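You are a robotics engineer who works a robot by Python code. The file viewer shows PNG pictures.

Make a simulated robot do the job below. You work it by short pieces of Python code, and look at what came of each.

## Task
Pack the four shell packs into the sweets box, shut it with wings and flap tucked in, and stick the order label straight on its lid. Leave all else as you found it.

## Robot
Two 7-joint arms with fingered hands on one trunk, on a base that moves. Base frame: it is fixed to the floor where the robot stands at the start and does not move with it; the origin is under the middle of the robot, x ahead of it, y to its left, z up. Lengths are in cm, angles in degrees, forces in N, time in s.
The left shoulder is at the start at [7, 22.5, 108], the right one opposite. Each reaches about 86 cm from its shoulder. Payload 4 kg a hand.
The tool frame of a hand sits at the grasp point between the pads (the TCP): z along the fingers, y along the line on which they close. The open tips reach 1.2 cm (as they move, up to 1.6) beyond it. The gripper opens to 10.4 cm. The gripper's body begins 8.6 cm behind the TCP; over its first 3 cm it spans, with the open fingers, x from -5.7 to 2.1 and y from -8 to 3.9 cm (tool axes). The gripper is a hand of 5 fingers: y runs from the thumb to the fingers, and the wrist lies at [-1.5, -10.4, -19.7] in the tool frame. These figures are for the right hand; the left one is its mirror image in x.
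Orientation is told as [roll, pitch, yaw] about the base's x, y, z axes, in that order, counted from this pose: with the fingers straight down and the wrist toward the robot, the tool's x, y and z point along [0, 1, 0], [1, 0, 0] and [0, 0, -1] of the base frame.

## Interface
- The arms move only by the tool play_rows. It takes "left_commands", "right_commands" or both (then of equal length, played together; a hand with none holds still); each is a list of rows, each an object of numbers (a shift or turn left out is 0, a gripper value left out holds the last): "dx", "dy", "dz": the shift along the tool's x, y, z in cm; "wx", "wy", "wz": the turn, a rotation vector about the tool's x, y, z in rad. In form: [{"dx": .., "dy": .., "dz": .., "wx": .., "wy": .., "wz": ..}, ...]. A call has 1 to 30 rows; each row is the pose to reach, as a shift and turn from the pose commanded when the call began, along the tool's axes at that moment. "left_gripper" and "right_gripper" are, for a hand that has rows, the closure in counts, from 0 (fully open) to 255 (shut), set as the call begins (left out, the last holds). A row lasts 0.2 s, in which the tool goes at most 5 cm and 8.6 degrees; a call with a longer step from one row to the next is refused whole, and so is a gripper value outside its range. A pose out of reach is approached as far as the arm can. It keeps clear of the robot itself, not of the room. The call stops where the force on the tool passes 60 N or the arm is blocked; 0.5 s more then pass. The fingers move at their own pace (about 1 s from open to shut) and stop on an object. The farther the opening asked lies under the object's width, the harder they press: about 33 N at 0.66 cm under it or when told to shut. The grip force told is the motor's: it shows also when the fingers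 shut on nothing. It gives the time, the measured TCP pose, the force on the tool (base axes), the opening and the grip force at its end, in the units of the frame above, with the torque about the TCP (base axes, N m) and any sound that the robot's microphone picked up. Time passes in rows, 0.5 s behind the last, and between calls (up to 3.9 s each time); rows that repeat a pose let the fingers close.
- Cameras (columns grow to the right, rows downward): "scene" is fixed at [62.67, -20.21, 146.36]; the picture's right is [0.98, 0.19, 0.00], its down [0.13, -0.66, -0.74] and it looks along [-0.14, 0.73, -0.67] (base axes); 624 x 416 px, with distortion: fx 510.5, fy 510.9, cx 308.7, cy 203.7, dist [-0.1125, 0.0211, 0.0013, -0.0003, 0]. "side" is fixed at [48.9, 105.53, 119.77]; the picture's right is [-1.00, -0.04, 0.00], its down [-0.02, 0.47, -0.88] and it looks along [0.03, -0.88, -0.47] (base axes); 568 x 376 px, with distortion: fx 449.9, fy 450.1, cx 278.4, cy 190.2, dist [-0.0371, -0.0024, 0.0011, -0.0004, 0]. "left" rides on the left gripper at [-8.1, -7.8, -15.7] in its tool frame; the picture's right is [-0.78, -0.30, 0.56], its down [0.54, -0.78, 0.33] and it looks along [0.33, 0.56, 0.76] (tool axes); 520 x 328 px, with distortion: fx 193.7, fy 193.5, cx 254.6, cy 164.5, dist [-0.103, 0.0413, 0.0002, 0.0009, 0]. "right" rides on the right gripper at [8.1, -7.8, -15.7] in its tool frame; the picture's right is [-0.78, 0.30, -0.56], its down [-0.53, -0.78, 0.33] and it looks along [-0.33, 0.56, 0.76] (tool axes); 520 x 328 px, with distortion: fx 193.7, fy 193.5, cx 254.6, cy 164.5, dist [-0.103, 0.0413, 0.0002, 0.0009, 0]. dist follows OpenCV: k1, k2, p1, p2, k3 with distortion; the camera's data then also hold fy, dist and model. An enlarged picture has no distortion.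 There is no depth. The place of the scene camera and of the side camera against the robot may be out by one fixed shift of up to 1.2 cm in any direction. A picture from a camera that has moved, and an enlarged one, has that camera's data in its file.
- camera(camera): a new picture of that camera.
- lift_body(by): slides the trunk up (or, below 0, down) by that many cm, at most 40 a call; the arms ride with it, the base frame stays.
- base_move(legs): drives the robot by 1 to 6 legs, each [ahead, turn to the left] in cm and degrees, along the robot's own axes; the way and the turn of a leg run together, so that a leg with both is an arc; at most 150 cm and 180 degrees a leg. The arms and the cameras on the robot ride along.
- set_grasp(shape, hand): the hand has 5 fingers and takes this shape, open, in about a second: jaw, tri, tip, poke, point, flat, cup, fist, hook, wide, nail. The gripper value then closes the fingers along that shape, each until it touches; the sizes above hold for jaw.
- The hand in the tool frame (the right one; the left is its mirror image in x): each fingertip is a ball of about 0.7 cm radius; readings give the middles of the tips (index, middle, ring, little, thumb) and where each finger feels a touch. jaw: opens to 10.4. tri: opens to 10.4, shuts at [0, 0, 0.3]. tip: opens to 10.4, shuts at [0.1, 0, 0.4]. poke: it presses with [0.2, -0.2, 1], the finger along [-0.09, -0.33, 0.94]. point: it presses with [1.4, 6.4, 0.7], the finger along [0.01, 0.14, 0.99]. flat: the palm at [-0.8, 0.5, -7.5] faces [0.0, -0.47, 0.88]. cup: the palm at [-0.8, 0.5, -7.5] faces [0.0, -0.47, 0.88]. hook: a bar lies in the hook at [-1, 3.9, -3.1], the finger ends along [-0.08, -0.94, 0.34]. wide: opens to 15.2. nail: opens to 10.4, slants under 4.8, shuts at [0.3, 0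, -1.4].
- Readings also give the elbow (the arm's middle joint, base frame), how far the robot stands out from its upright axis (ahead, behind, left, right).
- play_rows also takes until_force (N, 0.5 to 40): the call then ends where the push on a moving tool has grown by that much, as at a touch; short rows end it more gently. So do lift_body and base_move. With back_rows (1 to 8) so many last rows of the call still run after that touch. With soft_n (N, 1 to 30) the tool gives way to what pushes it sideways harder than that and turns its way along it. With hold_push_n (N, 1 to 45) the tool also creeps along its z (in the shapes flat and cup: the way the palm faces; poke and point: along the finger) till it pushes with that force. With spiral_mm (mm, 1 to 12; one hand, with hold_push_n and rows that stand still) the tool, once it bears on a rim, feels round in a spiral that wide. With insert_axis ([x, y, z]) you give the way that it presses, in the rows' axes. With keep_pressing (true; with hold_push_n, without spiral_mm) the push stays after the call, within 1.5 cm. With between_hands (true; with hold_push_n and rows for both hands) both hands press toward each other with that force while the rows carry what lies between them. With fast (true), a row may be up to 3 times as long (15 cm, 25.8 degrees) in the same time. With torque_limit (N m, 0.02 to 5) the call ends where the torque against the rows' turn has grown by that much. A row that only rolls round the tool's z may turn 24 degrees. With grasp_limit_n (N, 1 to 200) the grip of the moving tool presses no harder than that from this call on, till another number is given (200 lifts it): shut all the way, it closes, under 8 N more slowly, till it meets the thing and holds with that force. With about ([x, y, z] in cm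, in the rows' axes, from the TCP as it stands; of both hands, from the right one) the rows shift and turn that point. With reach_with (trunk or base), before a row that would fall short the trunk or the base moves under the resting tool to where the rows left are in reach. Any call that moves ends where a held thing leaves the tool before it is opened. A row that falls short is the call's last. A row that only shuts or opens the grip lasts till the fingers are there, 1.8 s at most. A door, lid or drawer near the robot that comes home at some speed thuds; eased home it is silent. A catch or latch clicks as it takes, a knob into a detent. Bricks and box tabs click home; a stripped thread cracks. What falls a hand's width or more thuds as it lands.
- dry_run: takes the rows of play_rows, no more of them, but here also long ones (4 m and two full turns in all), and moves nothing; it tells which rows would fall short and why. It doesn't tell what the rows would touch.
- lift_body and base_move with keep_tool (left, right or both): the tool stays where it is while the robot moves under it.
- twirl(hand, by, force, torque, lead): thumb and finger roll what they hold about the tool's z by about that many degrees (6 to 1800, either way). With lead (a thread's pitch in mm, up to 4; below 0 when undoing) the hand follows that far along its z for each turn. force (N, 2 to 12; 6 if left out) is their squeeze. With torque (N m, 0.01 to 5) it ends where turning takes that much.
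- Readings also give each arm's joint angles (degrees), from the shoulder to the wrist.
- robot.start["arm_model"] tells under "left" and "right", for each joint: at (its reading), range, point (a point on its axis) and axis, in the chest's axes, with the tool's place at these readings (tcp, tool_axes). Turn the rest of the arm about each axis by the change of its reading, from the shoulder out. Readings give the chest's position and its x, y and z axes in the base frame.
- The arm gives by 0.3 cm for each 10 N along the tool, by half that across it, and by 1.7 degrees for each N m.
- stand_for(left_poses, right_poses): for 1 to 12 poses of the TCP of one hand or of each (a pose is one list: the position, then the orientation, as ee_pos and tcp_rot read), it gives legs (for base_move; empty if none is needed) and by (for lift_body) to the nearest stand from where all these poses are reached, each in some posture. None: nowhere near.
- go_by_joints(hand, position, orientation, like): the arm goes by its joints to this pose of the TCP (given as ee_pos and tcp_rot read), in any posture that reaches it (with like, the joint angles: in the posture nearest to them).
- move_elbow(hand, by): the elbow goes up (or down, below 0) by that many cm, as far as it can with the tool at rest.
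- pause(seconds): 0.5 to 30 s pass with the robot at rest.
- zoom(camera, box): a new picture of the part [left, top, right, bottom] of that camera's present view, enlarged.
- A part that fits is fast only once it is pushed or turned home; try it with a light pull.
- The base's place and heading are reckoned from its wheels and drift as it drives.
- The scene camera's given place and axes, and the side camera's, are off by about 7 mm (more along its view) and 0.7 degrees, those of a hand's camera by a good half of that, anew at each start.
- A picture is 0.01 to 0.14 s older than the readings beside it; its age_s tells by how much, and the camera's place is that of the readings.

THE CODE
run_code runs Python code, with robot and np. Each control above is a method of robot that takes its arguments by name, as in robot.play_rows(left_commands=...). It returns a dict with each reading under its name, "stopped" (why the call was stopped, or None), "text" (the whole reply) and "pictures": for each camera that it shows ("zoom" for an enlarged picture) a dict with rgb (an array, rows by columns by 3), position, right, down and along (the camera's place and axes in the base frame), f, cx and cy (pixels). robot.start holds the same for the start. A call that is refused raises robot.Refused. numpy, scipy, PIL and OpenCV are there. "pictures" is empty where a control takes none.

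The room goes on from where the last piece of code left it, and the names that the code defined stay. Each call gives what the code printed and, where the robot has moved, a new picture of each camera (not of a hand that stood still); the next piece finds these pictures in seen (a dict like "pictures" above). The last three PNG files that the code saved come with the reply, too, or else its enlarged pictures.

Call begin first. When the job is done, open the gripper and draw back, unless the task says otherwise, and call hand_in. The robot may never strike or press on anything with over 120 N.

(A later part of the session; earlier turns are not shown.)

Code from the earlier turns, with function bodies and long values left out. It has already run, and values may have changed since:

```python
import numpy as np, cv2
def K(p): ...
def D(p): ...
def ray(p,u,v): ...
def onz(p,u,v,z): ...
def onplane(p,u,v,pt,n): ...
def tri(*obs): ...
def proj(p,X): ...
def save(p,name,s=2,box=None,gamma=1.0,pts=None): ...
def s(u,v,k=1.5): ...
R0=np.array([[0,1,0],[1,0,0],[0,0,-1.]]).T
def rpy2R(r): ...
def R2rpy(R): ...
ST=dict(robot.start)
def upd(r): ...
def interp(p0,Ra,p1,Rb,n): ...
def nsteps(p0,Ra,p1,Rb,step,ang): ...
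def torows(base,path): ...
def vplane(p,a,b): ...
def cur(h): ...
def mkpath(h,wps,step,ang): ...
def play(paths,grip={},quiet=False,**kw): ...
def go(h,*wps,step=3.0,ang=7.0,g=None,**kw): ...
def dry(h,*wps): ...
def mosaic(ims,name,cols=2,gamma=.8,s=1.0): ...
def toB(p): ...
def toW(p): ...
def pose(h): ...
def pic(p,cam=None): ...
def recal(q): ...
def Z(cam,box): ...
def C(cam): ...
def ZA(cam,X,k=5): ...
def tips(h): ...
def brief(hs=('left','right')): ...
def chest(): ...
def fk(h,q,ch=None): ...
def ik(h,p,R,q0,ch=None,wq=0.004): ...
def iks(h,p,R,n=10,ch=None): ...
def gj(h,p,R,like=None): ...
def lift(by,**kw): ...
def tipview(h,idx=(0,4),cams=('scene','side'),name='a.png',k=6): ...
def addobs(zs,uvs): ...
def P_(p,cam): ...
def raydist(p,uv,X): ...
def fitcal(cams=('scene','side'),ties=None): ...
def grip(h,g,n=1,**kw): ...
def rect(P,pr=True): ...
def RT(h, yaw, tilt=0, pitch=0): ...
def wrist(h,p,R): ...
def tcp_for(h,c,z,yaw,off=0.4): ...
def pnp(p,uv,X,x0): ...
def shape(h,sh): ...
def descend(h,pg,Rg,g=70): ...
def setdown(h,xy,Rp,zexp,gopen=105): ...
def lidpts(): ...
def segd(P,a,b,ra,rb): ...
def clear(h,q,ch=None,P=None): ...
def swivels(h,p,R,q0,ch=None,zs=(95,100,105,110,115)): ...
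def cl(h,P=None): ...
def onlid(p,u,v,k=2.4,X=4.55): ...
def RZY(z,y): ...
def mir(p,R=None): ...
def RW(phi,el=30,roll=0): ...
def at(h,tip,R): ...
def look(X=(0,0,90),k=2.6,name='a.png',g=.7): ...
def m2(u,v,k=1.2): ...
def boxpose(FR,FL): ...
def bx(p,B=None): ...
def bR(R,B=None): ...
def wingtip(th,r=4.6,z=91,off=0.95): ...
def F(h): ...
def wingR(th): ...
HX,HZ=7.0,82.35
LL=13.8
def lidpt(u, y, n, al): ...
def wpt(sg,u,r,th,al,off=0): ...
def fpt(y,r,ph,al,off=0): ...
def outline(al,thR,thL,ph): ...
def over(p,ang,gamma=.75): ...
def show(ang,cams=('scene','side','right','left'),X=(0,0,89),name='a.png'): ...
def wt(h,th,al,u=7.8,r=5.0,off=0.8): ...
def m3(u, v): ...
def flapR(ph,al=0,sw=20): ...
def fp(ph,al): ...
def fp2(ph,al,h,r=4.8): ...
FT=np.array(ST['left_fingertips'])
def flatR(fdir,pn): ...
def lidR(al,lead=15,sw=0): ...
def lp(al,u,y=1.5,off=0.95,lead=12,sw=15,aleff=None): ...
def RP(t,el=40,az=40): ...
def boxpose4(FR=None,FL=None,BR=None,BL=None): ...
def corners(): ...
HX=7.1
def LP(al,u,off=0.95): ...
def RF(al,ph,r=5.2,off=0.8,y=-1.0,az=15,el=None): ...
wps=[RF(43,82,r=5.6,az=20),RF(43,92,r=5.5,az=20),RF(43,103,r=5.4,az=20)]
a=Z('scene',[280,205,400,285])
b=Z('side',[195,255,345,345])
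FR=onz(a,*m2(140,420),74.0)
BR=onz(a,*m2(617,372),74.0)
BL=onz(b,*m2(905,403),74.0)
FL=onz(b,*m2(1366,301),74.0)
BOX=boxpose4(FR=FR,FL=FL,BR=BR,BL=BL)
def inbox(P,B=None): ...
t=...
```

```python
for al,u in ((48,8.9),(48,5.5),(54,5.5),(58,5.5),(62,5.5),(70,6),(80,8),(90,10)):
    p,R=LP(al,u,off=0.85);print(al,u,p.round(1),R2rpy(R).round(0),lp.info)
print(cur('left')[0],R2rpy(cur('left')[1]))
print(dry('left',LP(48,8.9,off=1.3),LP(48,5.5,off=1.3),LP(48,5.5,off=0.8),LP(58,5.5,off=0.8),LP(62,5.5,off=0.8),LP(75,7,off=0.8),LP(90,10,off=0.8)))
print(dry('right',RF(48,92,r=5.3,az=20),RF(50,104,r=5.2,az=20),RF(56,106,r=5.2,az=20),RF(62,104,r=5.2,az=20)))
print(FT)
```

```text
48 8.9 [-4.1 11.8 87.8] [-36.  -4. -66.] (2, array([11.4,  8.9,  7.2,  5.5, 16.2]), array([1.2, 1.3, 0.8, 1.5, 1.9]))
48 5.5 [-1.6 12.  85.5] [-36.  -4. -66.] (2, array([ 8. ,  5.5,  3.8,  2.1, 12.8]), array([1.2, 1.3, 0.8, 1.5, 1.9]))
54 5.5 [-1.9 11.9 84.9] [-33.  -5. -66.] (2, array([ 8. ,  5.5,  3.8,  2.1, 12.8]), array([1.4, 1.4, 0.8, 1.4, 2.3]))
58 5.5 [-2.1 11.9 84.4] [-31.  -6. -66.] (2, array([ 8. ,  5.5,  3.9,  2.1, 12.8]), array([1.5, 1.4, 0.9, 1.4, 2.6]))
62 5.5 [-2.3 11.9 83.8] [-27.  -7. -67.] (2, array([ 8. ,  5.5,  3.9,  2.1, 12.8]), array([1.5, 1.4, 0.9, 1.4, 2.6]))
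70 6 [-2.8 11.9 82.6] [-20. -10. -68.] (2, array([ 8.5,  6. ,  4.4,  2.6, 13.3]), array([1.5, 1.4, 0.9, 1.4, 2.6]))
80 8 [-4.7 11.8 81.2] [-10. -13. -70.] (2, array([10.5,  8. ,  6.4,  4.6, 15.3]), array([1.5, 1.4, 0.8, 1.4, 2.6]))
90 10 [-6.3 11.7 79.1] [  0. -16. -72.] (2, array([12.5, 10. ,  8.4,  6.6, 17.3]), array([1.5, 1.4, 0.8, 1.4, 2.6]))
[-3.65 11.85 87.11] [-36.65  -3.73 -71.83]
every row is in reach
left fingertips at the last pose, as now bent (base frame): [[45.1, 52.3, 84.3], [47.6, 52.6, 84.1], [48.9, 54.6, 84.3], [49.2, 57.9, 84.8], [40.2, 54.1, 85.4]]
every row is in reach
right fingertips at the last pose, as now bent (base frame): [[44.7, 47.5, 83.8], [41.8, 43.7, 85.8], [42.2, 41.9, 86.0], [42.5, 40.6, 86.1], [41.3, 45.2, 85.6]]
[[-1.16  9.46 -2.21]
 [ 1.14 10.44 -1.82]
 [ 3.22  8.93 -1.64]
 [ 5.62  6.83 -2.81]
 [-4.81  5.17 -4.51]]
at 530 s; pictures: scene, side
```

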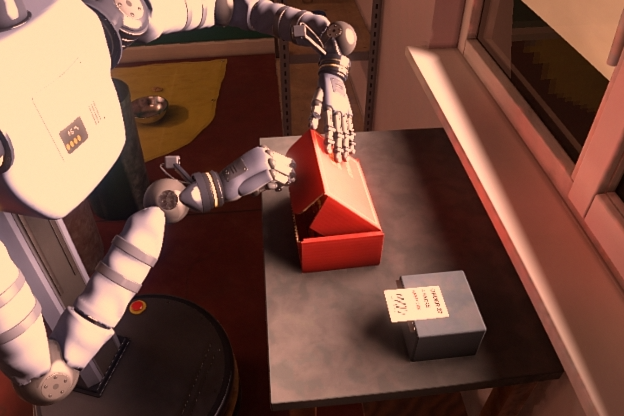

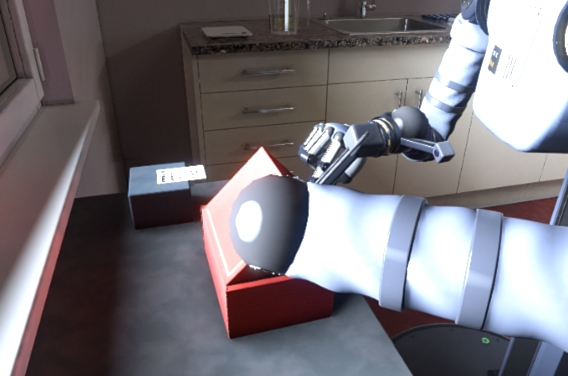

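```python
print(np.array(ST['left_fingertips']));print(FT)
p,R=pose('left');print(p,R2rpy(R))
a_=np.radians(48);n=bx([np.cos(a_),0,np.sin(a_)])-bx([0,0,0])
print(((tips('left')-bx(lidpt(0,0,0,48)))@n).round(2), ((FT@R.T+p-bx(lidpt(0,0,0,48)))@n).round(2))
print(ST['text'])
```

```text
[[-1.09  9.58 -2.46]
 [ 1.06 10.61 -1.85]
 [ 3.27  9.83 -2.47]
 [ 5.49  7.5  -3.59]
 [-4.09  5.7  -4.8 ]]
[[-1.16  9.46 -2.21]
 [ 1.14 10.44 -1.82]
 [ 3.22  8.93 -1.64]
 [ 5.62  6.83 -2.81]
 [-4.81  5.17 -4.51]]
[-3.57 11.87 87.3 ] [-36.7  -4.1 -71.1]
[1.04 0.87 1.46 2.16 2.13] [0.77 0.81 0.44 1.26 1.67]
time: 530.4
left_ee_pos: [43.69, 60.76, 87.3]
left_tcp_rot: [-36.7, -4.1, -54.5]
left_wrist_force: [0.1, 0.6, 0.4]
left_torque: [-0.02, -0.03, 0.05]
left_width: 9.58
left_grip_force: 0.0
left_shape: flat
left_fingertips: [[-1.09, 9.58, -2.46], [1.06, 10.61, -1.85], [3.27, 9.83, -2.47], [5.49, 7.5, -3.59], [-4.09, 5.7, -4.8]]
left_touch: [-, [1.02, 10.44, -1.28], -, -, -]
left_joint angles: [36.2, 71.2, -42.3, 99.5, 126.1, -71.2, -30.1]
left_elbow: [18.61, 88.17, 102.89]
right_ee_pos: [44.11, 46.82, 88.36]
right_tcp_rot: [0.6, -50.8, 36.1]
right_wrist_force: [-1.4, -1.2, 1.8]
right_torque: [0.01, -0.04, 0.01]
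right_width: 0.0
right_grip_force: 0.0
right_shape: poke
right_fingertips: [[0.17, 0.1, 0.25], [-0.9, -0.37, -4.72], [-2.54, -0.7, -5.5], [-3.7, -0.86, -6.09], [0.62, -0.3, -4.17]]
right_touch: [[-0.28, 0.37, 1.0], -, -, -, -]
right_joint angles: [11.6, 12.8, -60.3, 124.1, -31.4, -42.0, 43.1]
right_elbow: [15.6, 6.81, 80.23]
right joints allow a turn about the tool's z of: [30.0, -140.0]
trunk travel left (down, up): [-61.3, 32.7]
robot x, y, heading: [1.79, 34.95, -1.5]
stands out: [51.9, 27.0, 60.5, 35.6]
chest position: [1.87, 35.13, 111.84]
chest axes: [[0.9997, -0.0251, 0.0003], [0.0251, 0.9997, 0.0], [-0.0003, 0.0, 1.0]]
at 530 s; pictures: none, as the robot has not moved
```

```python
FT=np.array(ST['left_fingertips'])
def LP(al,u,off=0.85,y=2.5): return lp(al,u,y=y,off=off,lead=12,aleff=al+5,sw=15)
for al,u in ((48,8.9),(48,5.5),(62,5.5),(90,10)):
    p,R=LP(al,u);print(al,u,p.round(1),R2rpy(R).round(0),lp.info)
wps=[LP(48,8.9,off=1.2),LP(48,5.2,off=1.2),LP(48,5.2,off=0.8)]
t=dry('left',*wps);print(t)
if t.startswith('every row'):
    r=go('left',*wps,step=0.6,ang=3,until_force=6)
    brief(['right'])
    ps=show((48,90,90,90),cams=('scene','side','right','left'),X=(-3,0,86),name='b.png')
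```

```text
48 8.9 [-4.4 11.5 87.3] [-36.  -4. -66.] (1, array([11.3,  8.9,  7. ,  5.6, 15.4]), array([0.9, 0.8, 1.4, 2. , 1.8]))
48 5.5 [-1.9 11.6 85. ] [-36.  -4. -66.] (1, array([ 7.9,  5.5,  3.6,  2.2, 12. ]), array([0.9, 0.8, 1.4, 2. , 1.8]))
62 5.5 [-2.3 11.6 82.7] [-22.  -9. -67.] (1, array([ 7.9,  5.5,  3.6,  2.2, 12. ]), array([0.9, 0.9, 1.4, 2. , 1.8]))
90 10 [-5.8 11.4 78.2] [  5. -17. -74.] (1, array([12.4, 10. ,  8.1,  6.7, 16.5]), array([0.9, 0.8, 1.4, 2. , 1.8]))
every row is in reach
left fingertips at the last pose, as now bent (base frame): [[52.2, 54.4, 88.3], [54.0, 54.5, 86.6], [55.1, 56.4, 85.7], [55.5, 59.8, 85.2], [48.6, 56.8, 91.6]]
L p [-1.52 11.7  84.86] rpy [-35.7  -4.7 -65.5] F [0.3 0.3 0.7] w 0.01 g 0.0 q [ 34  70 -42  97 124 -66 -30] {'left_touch': [[-1.26, 9.57, -1.89], [1.03, 10.4, -1.5], None, None, None]}
  | left joints allow a turn about the tool's z of: [130.0, -220.0]
R p [-7.16 -1.6  88.4 ] rpy [  0.4 -50.8  19.4] F [-0.1 -1.3  1. ] w 0.0 g 0.1 q [ 12  13 -60 124 -32 -42  43] {'right_touch': [[-0.39, 0.73, 1.05], None, None, None, None]}
  | left joints allow a turn about the tool's z of: [130.0, -220.0]
at 533 s; pictures: scene, left, side, b.png
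```

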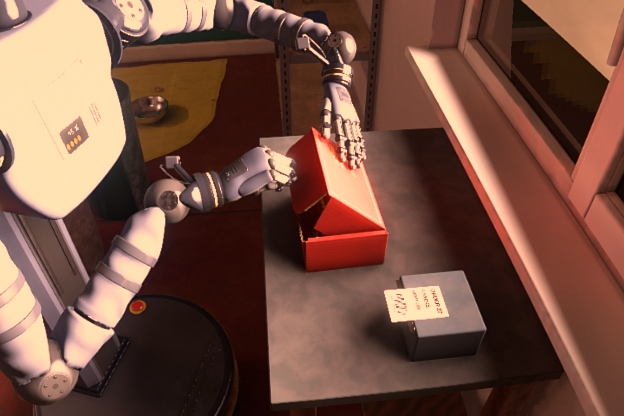

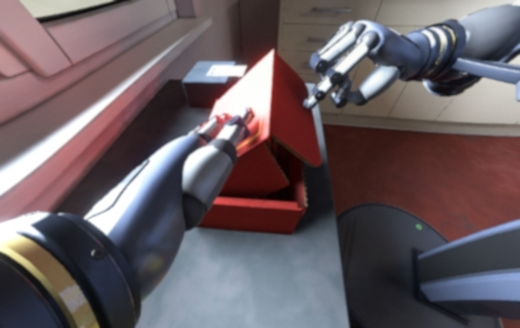

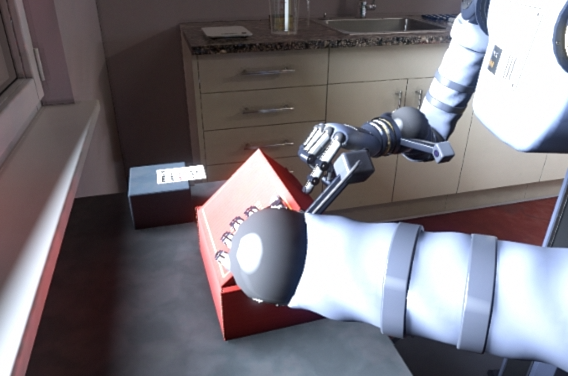

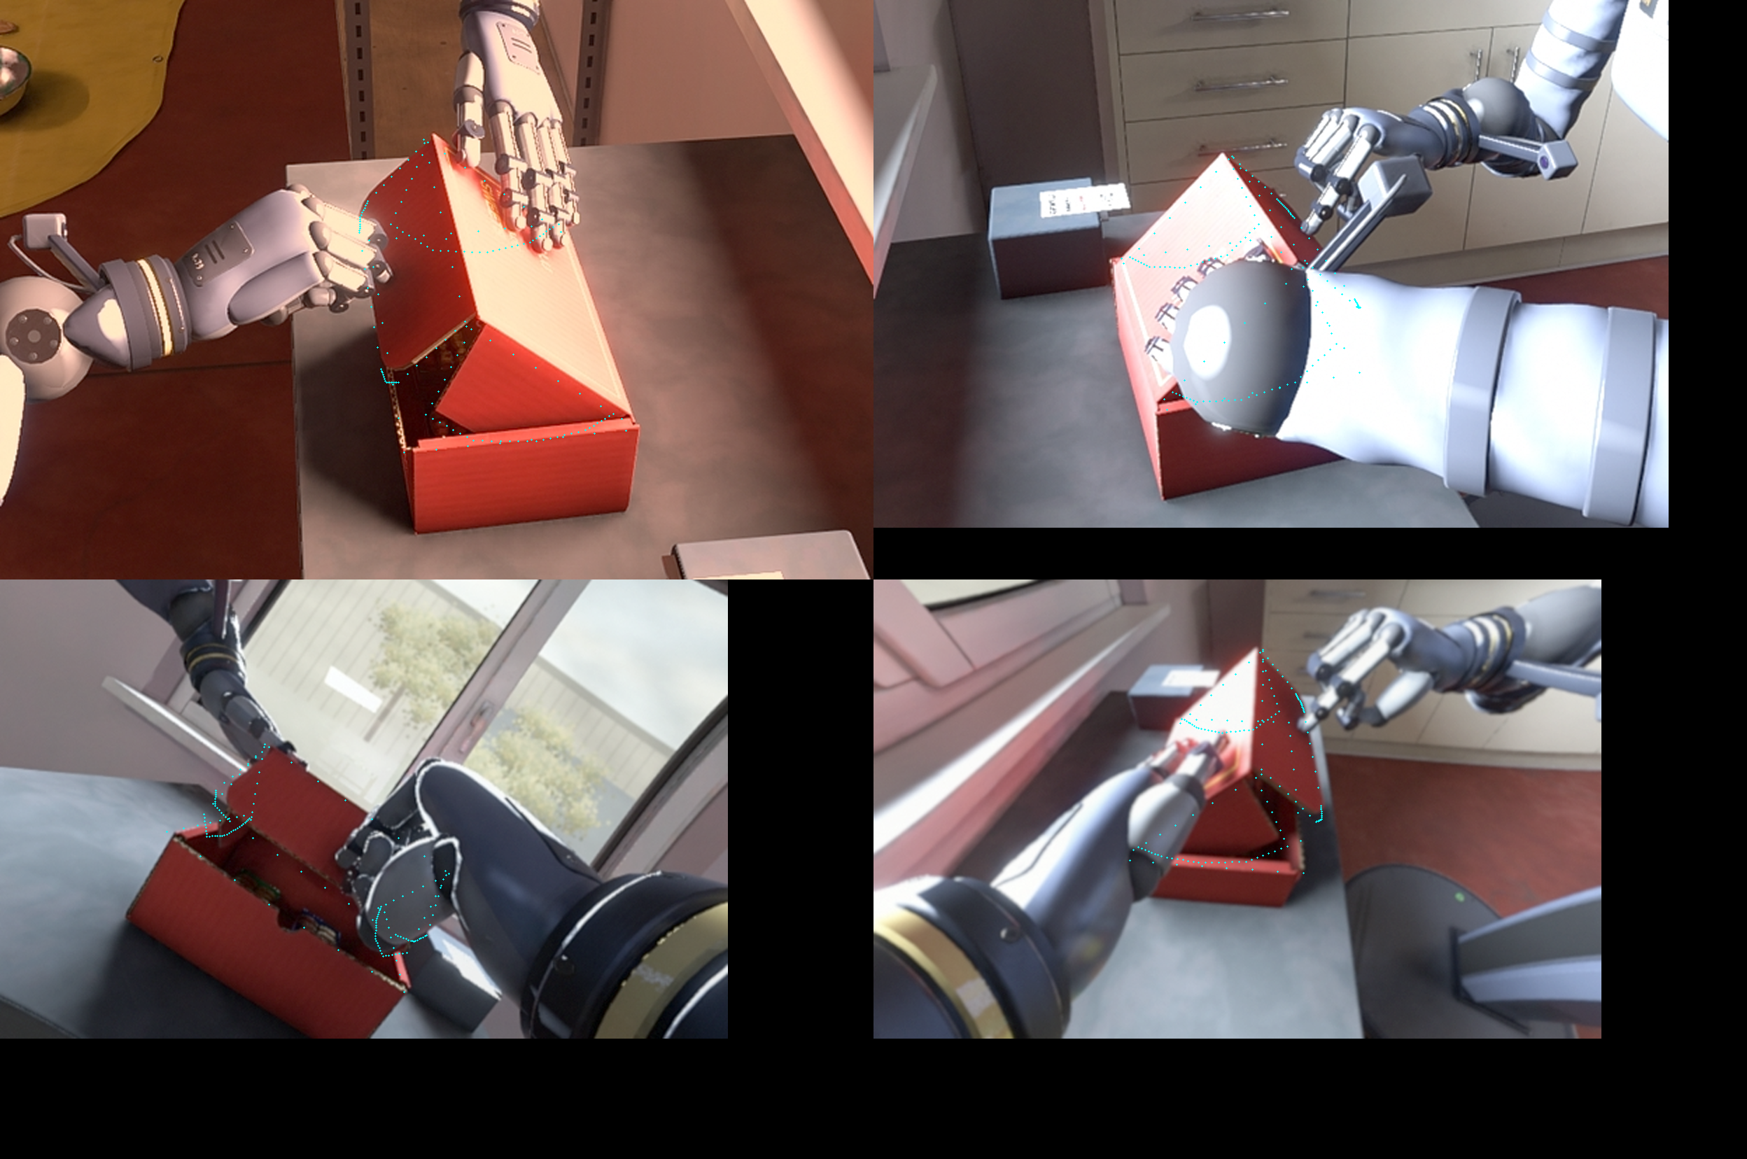

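```python
a=Z('scene',[280,205,400,285]);b=Z('side',[195,255,345,345]);mosaic([a,b],'a.png',gamma=.7,s=1.2)
```

```text
at 533 s; pictures: a.png
```

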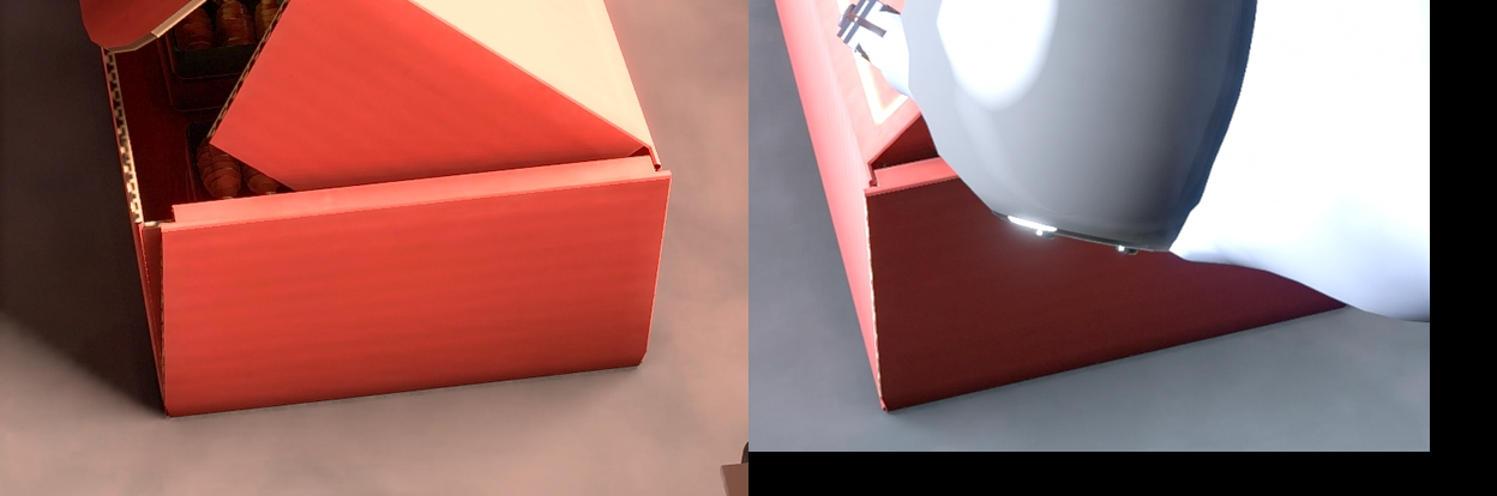

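```python
FR=onz(a,*m2(168,416),74.0);BR=onz(a,*m2(642,365),74.0);BL=onz(b,*m2(884,411),74.0)
BOX=boxpose4(FR=FR,BR=BR,BL=BL)
def est():
    L=[]
    for t in tips('left')[:3]:
        q=inbox(t);d=q[[0,2]]-[HX,HZ];u=np.hypot(*d);L.append((round(u,1),round(float(np.degrees(np.arctan2(-d[0],d[1])+np.arcsin(0.8/u))),1)))
    al=max(l[1] for l in L)
    q=inbox(tips('right')[0]);c=lidpt(LL,0,0,al);d=(q-c)[[0,2]];r=np.hypot(*d);t=np.degrees(np.arctan2(-d[0],d[1])+np.arcsin(0.95/r))
    print('left',L,'al',al,'r',r.round(1),'ph',(t-al).round(1),'Rtip',q.round(2),'flap tip',fpt(0,7.4,t-al,al).round(2));return al,t-al
al,ph=est()
wps=[RF(49,92,r=5.6,az=20,off=0.9),RF(49,100,r=5.2,az=20,off=0.9)]
t=dry('right',*wps);print(t)
if t.startswith('every row'):
    r=go('right',*wps,step=0.4,ang=3,until_force=9)
    brief(['left']);al,ph=est()
    ps=show((al,90,90,ph),cams=('scene','side','right','left'),X=(-3,0,86),name='b.png')
```

```text
box [1.46 0.3 ] 2.7 res [[-0.06, 0.05], [0.09, 0.06], [-0.03, -0.11]]
left [(np.float64(8.3), 48.3), (np.float64(5.7), 49.0), (np.float64(4.0), 43.1)] al 49.0 r 5.8 ph 81.4 Rtip [-8.26 -1.17 88.45] flap tip [-8.95  0.   86.61]
every row is in reach
right fingertips at the last pose, as now bent (base frame): [[45.8, 47.9, 87.2], [43.0, 44.2, 89.8], [43.4, 42.5, 90.0], [43.7, 41.2, 90.2], [42.5, 45.7, 89.5]]
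R p [-5.67 -1.49 87.25] rpy [ -0.1 -52.1  22.4] F [-2.   0.2  0.9] w 0.0 g 0.0 q [ 14  14 -60 120 -30 -36  46] {'right_touch': [[-0.31, 0.06, 0.86], None, None, None, None]}
  | right joints allow a turn about the tool's z of: [30.0, -140.0]
L p [-1.52 11.69 84.89] rpy [-35.7  -4.7 -65.5] F [2.  0.4 0.9] w 9.61 g 0.0 q [ 34  70 -42  98 124 -66 -30] {'left_touch': [[-1.26, 9.35, -1.88], [1.09, 10.53, -1.54], None, None, None]}
  | right joints allow a turn about the tool's z of: [30.0, -140.0]
left [(np.float64(8.3), 48.3), (np.float64(5.7), 48.0), (np.float64(4.0), 42.8)] al 48.3 r 6.0 ph 99.8 Rtip [-7.12 -1.2  87.04] flap tip [-7.12  0.   85.25]
at 535 s; pictures: scene, right, side, b.png
```

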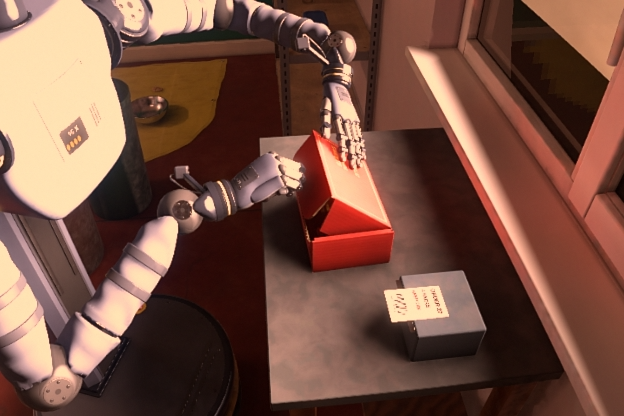

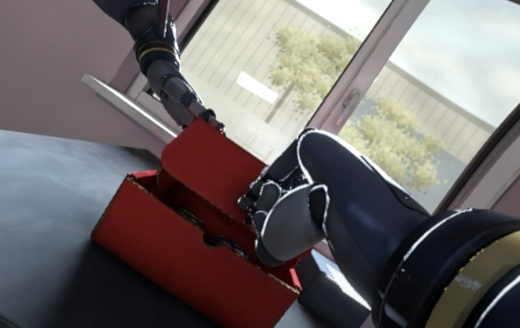

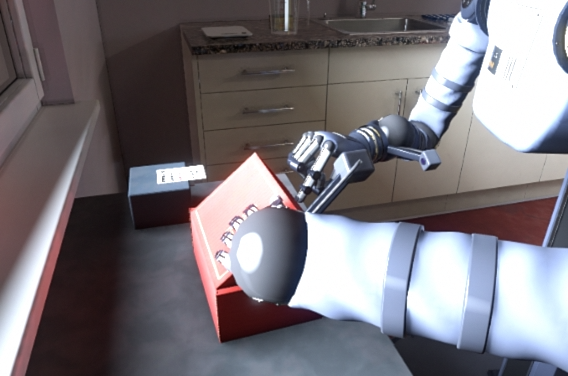

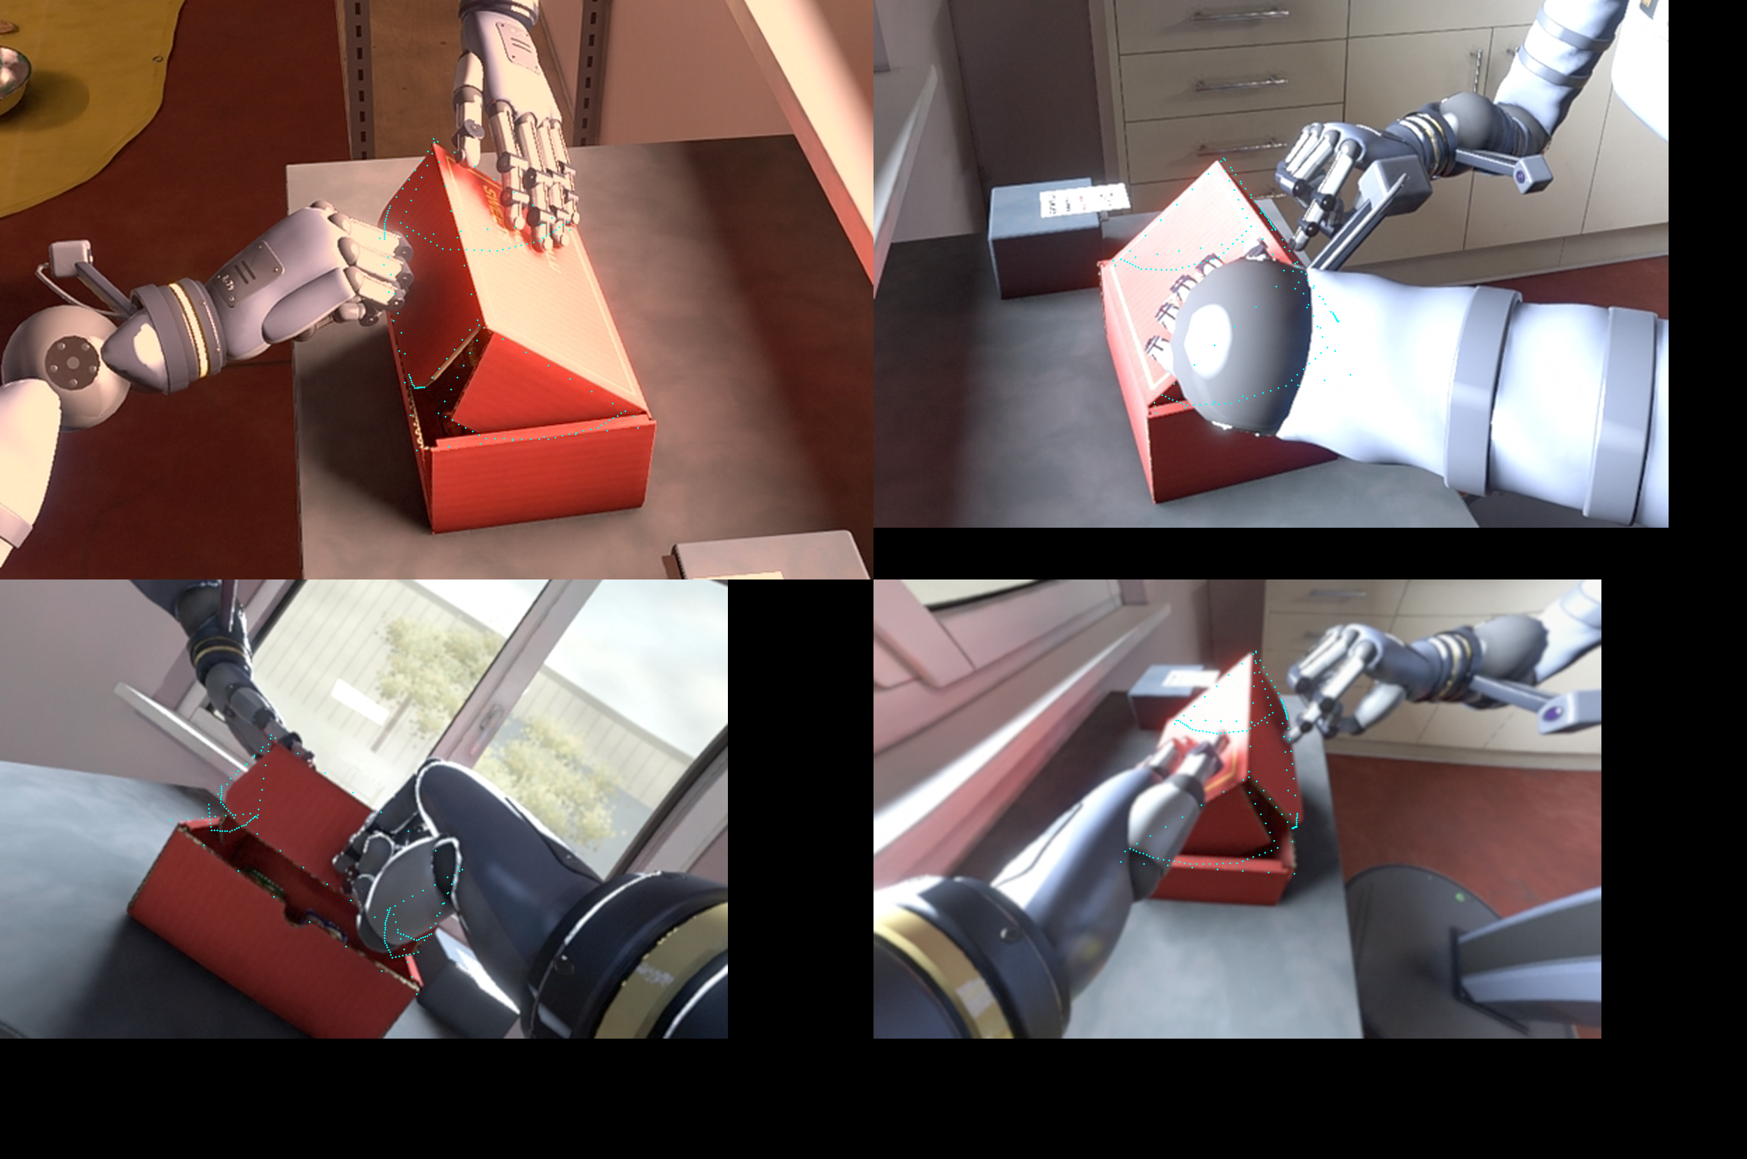

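```python
a=Z('scene',[285,205,405,285]);b=Z('side',[190,255,340,345]);c=ZA('left',bx((-6,10,84)),3);d=ZA('right',bx((-7,4,84)),2.5);mosaic([a,b,c,d],'a.png',gamma=.6,s=1.2)
```

```text
at 535 s; pictures: a.png
```

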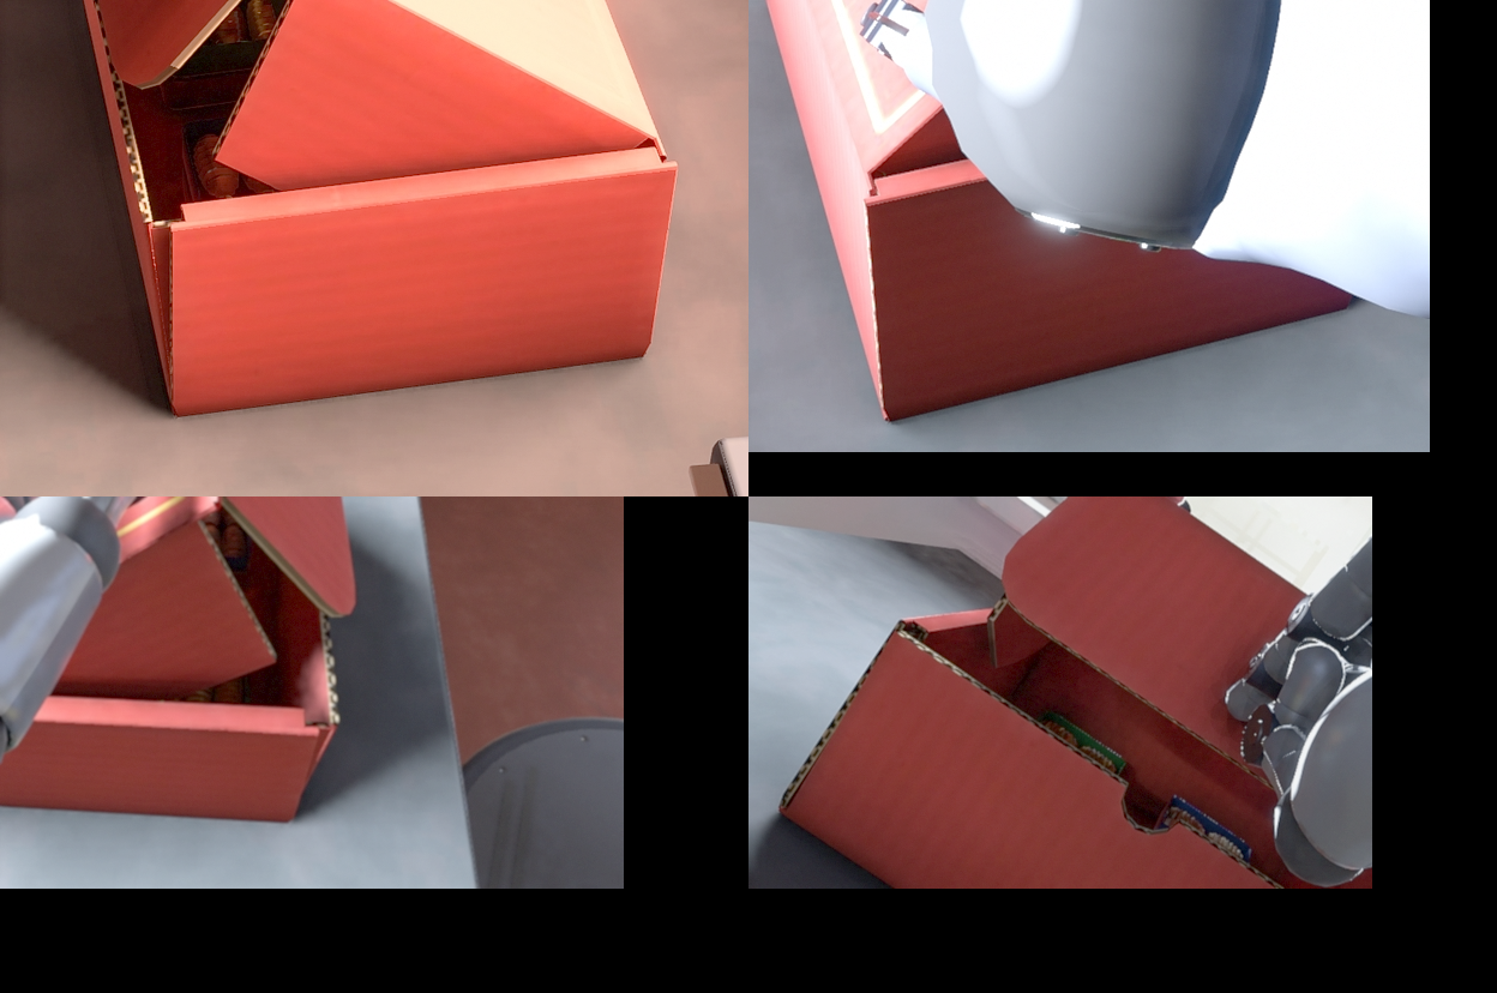

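```python
FR=onz(a,*m2(176,416),74.0);BR=onz(a,*m2(645,356),74.0);BL=onz(b,*m2(887,421),74.0);FL=onz(b,*m2(1349,306),74.0)
BOX=boxpose4(FR=FR,BR=BR,BL=BL,FL=FL)
al,ph=est()
for nm,uv in (('ledge in front',(182,205)),('ledge out front',(172,226)),('front wall top R',(150,224)),('ledge in back',(655,148)),('ledge out back',(677,162))):
    print(nm,inbox(onz(a,*m2(*uv),82.3)).round(2))
ps=show((al,90,90,ph),cams=('scene','side','right','left'),X=(-1,0,86),name='b.png')
```

```text
box [2.28 0.32] 4.4 res [[-0.05, 0.12], [-0.1, -0.1], [0.06, 0.07], [0.1, -0.09]]
left [(np.float64(8.8), 51.5), (np.float64(6.2), 52.6), (np.float64(4.4), 49.5)] al 52.6 r 5.5 ph 89.2 Rtip [-7.97 -0.94 87.04] flap tip [-8.44  0.   84.92]
ledge in front [-6.88 -9.96 82.3 ]
ledge out front [ -7.3  -10.71  82.3 ]
front wall top R [ -7.89 -10.53  82.3 ]
ledge in back [  6.86 -10.01  82.3 ]
ledge out back [  7.33 -10.66  82.3 ]
at 535 s; pictures: b.png
```

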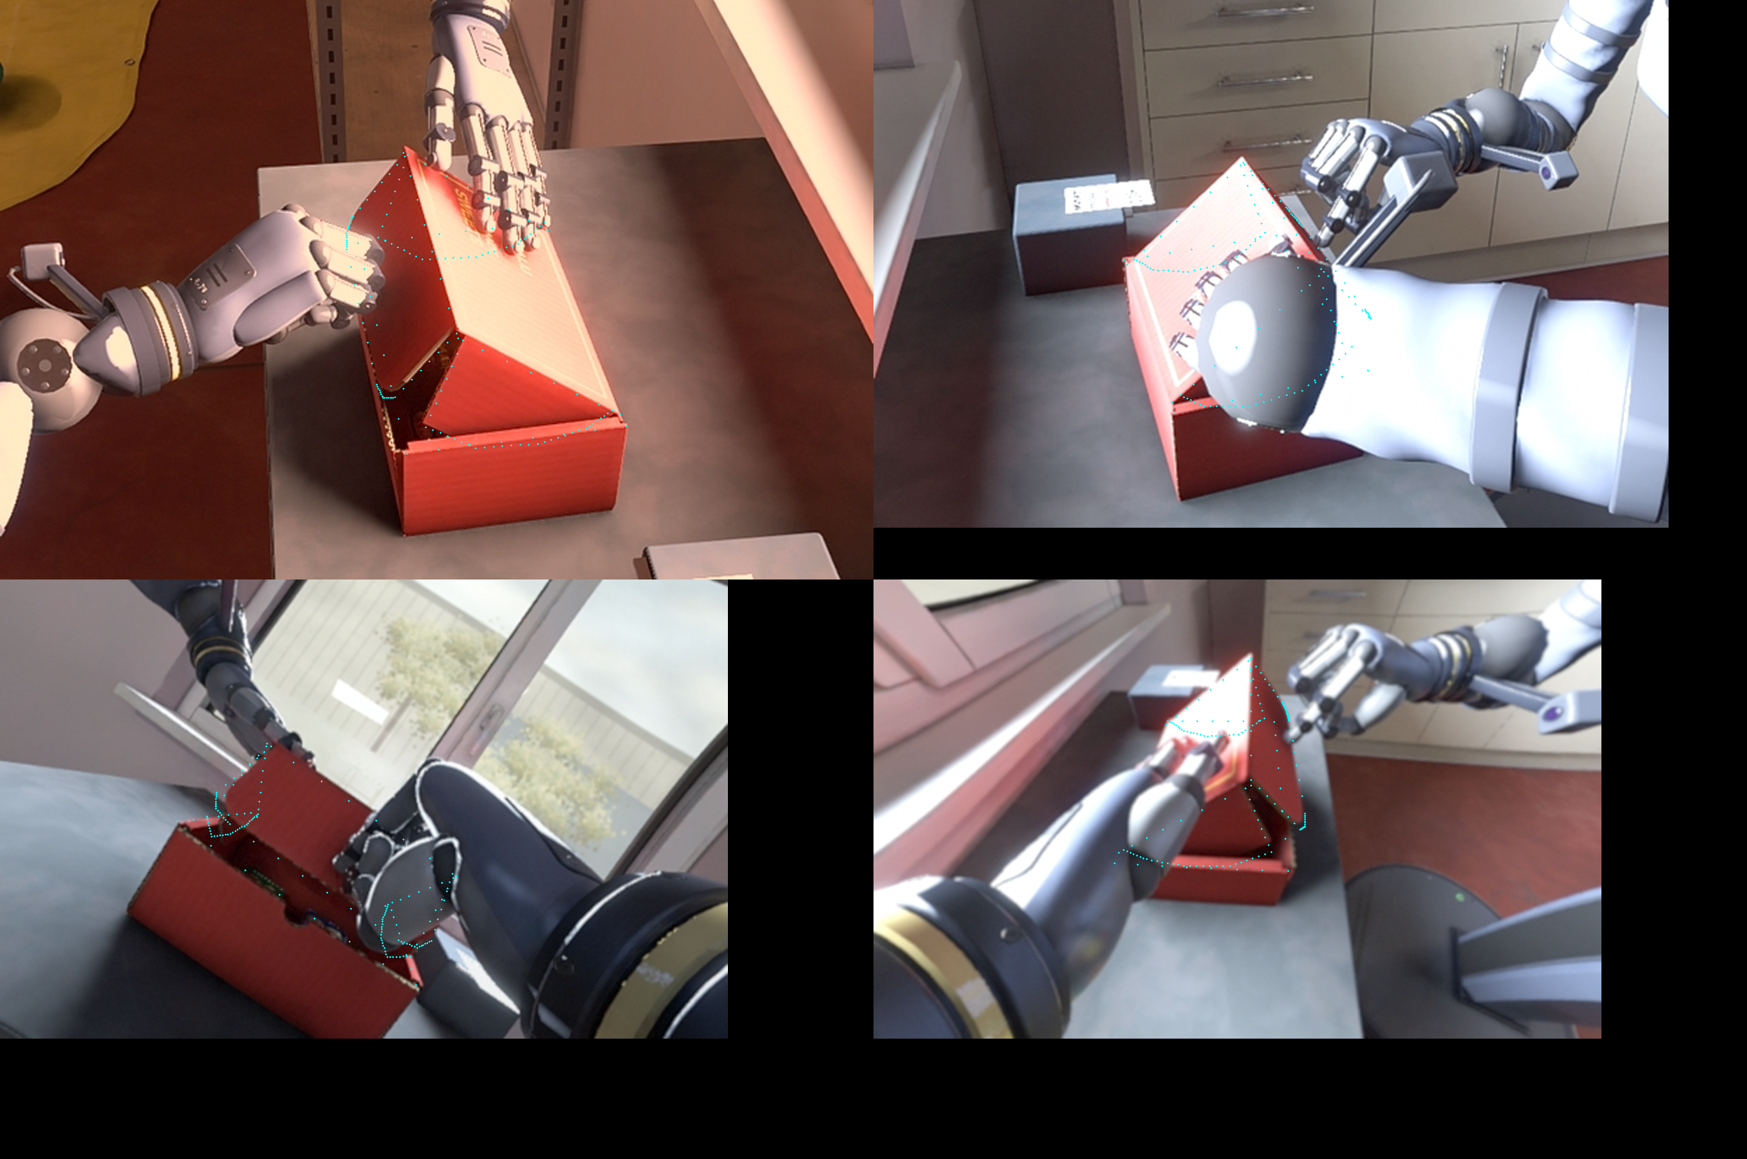

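```python
wps=[RF(53,98,r=5.2,az=20,off=0.9,y=-0.7),RF(53,106,r=5.0,az=20,off=0.9,y=-0.5)]
t=dry('right',*wps);print(t)
if t.startswith('every row'):
    r=go('right',*wps,step=0.3,ang=3,until_force=9)
    brief(['left']);al,ph=est()
a=Z('scene',[285,205,405,285]);b=Z('side',[190,255,340,345]);c=ZA('left',bx((-6,10,84)),3);d=ZA('right',bx((-7,4,84)),2.5);mosaic([a,b,c,d],'a.png',gamma=.6,s=1.2)
```

```text
every row is in reach
right fingertips at the last pose, as now bent (base frame): [[46.7, 48.5, 86.1], [44.1, 44.8, 88.6], [44.5, 43.1, 88.7], [44.8, 41.7, 88.9], [43.6, 46.3, 88.3]]
R p [-4.27 -0.79 86.29] rpy [  0.3 -57.   23.9] F [-2.4 -0.   0.7] w 0.0 g 0.0 q [ 10  12 -56 114 -36 -24  49] {'right_touch': [[-0.28, 0.11, 1.02], None, None, None, None]}
  | right joints allow a turn about the tool's z of: [30.0, -150.0]
L p [-1.52 11.71 84.88] rpy [-35.8  -4.7 -65.4] F [1.1 0.6 1. ] w 0.0 g 0.0 q [ 34  70 -42  98 125 -65 -30] {'left_touch': [None, [1.16, 10.47, -1.36], None, None, None]}
  | right joints allow a turn about the tool's z of: [30.0, -150.0]
left [(np.float64(8.7), 51.4), (np.float64(6.3), 53.3), (np.float64(4.4), 49.5)] al 53.3 r 5.2 ph 108.8 Rtip [-6.43 -0.34 86.06] flap tip [-6.24  0.   83.56]
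at 537 s; pictures: scene, right, left, side, a.png
```

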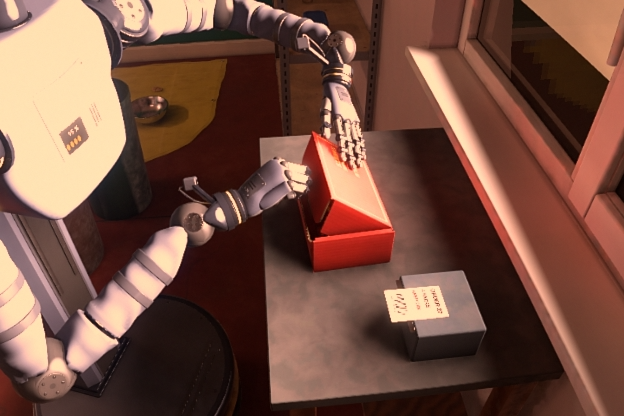

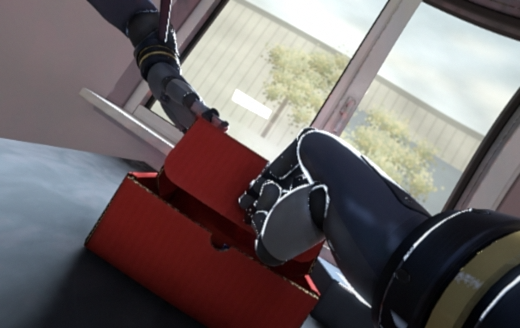

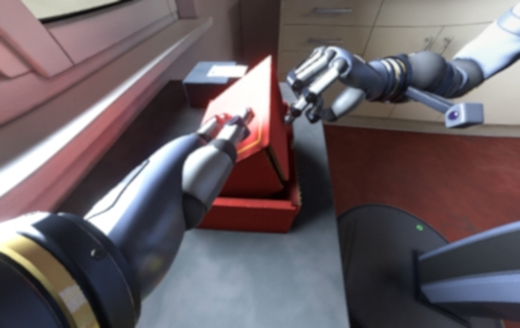

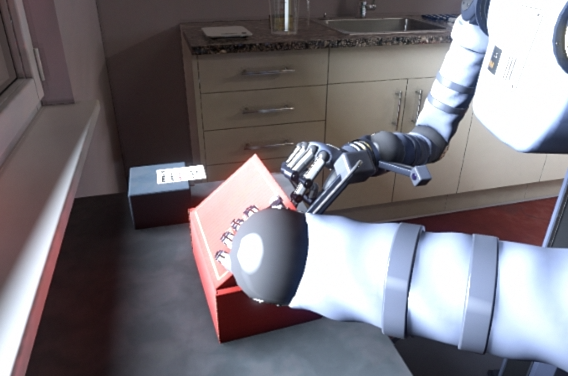

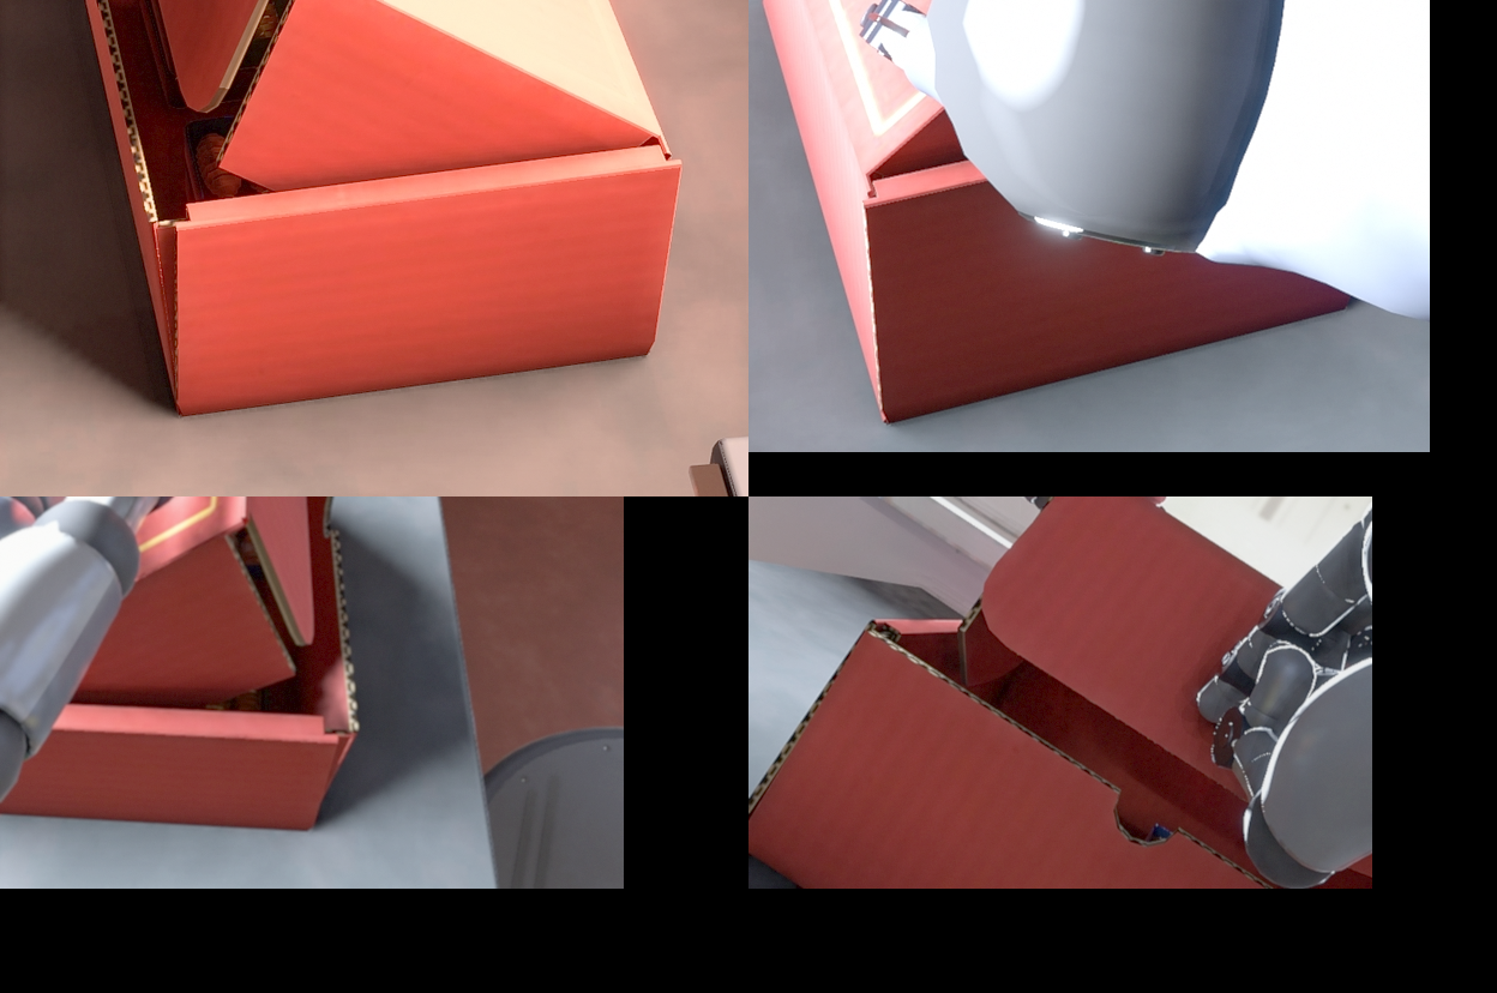

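```python
FR=onz(a,*m2(181,415),74.0);BR=onz(a,*m2(650,354),74.0);BL=onz(b,*m2(886,423),74.0);FL=onz(b,*m2(1347,308),74.0)
BOX=boxpose4(FR=FR,BR=BR,BL=BL,FL=FL)
al,ph=est()
print(inbox(tips('left')[1]))
als=np.arange(54.5,65.1,1.0)
PL=[LP(x,6.3,off=0.75,y=2.3) for x in als];PR=[RF(x,106-(x-54)*0.15,r=5.0,az=20,off=0.9,y=-0.3) for x in als]
print(PL[0][0]-cur('left')[0],PR[0][0]-cur('right')[0], R2rpy(PL[0][1]),R2rpy(cur('left')[1]))
PL=mkpath('left',[PL[0]],0.3,2)+PL[1:];PR=[PR[0]]*(len(PL)-len(PR))+PR
tl=dry('left',PL[0],PL[-1]);tr=dry('right',PR[0],PR[-1]);print(tl,tr,len(PL))
if tl.startswith('every') and tr.startswith('every'):
    r=play({'left':PL,'right':PR},until_force=8)
    al,ph=est()
a=Z('scene',[285,205,405,285]);b=Z('side',[190,255,340,345]);c=ZA('left',bx((-6,10,84)),3);d=ZA('right',bx((-7,4,84)),2.5);mosaic([a,b,c,d],'a.png',gamma=.6,s=1.2)
```

```text
box [2.39 0.38] 4.6 res [[-0.05, 0.11], [-0.09, -0.06], [0.08, 0.05], [0.06, -0.1]]
left [(np.float64(8.8), 51.8), (np.float64(6.4), 53.9), (np.float64(4.5), 50.4)] al 53.9 r 5.1 ph 107.4 Rtip [-6.55 -0.37 86.06] flap tip [-6.42  0.   83.47]
[ 2.47  2.48 86.71]
[ 0.18 -0.15 -0.44] [-0.09  0.22 -0.32] [-29.56  -6.48 -64.42] [-35.65  -4.12 -65.95]
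every row is in reach
left fingertips at the last pose, as now bent (base frame): [[51.3, 54.0, 87.1], [53.5, 54.5, 85.9], [54.8, 56.4, 85.6], [55.1, 59.8, 85.5], [47.0, 56.0, 89.5]] every row is in reach
right fingertips at the last pose, as now bent (base frame): [[46.0, 48.4, 83.4], [43.3, 44.7, 85.5], [43.7, 42.9, 85.6], [44.0, 41.6, 85.7], [42.8, 46.2, 85.3]] 14
L p [-1.66 11.4  82.89] rpy [-20.3 -10.2 -65.1] F [ 2.1 -0.9  1.3] w 9.59 g 0.0 q [ 26  77 -41 109 119 -47 -37] {'left_touch': [[-1.29, 9.4, -2.05], [0.98, 10.41, -1.41], None, None, None]}
R p [-4.9  -0.77 83.63] rpy [  0.6 -61.4  23.6] F [-1.7  0.5 -0.2] w 0.0 g 0.0 q [ -1   6 -47 109 -48  -8  51] {'right_touch': [[-0.41, 0.45, 0.94], None, None, None, None]}
  | left joints allow a turn about the tool's z of: [160.0, -170.0]
  | right joints allow a turn about the tool's z of: [10.0, -150.0]
left [(np.float64(8.9), 61.1), (np.float64(6.5), 60.7), (np.float64(4.8), 53.4)] al 61.1 r 5.7 ph 107.3 Rtip [-7.04 -0.22 83.73] flap tip [-6.47  0.   81.77]
at 540 s; pictures: scene, right, left, side, a.png
```

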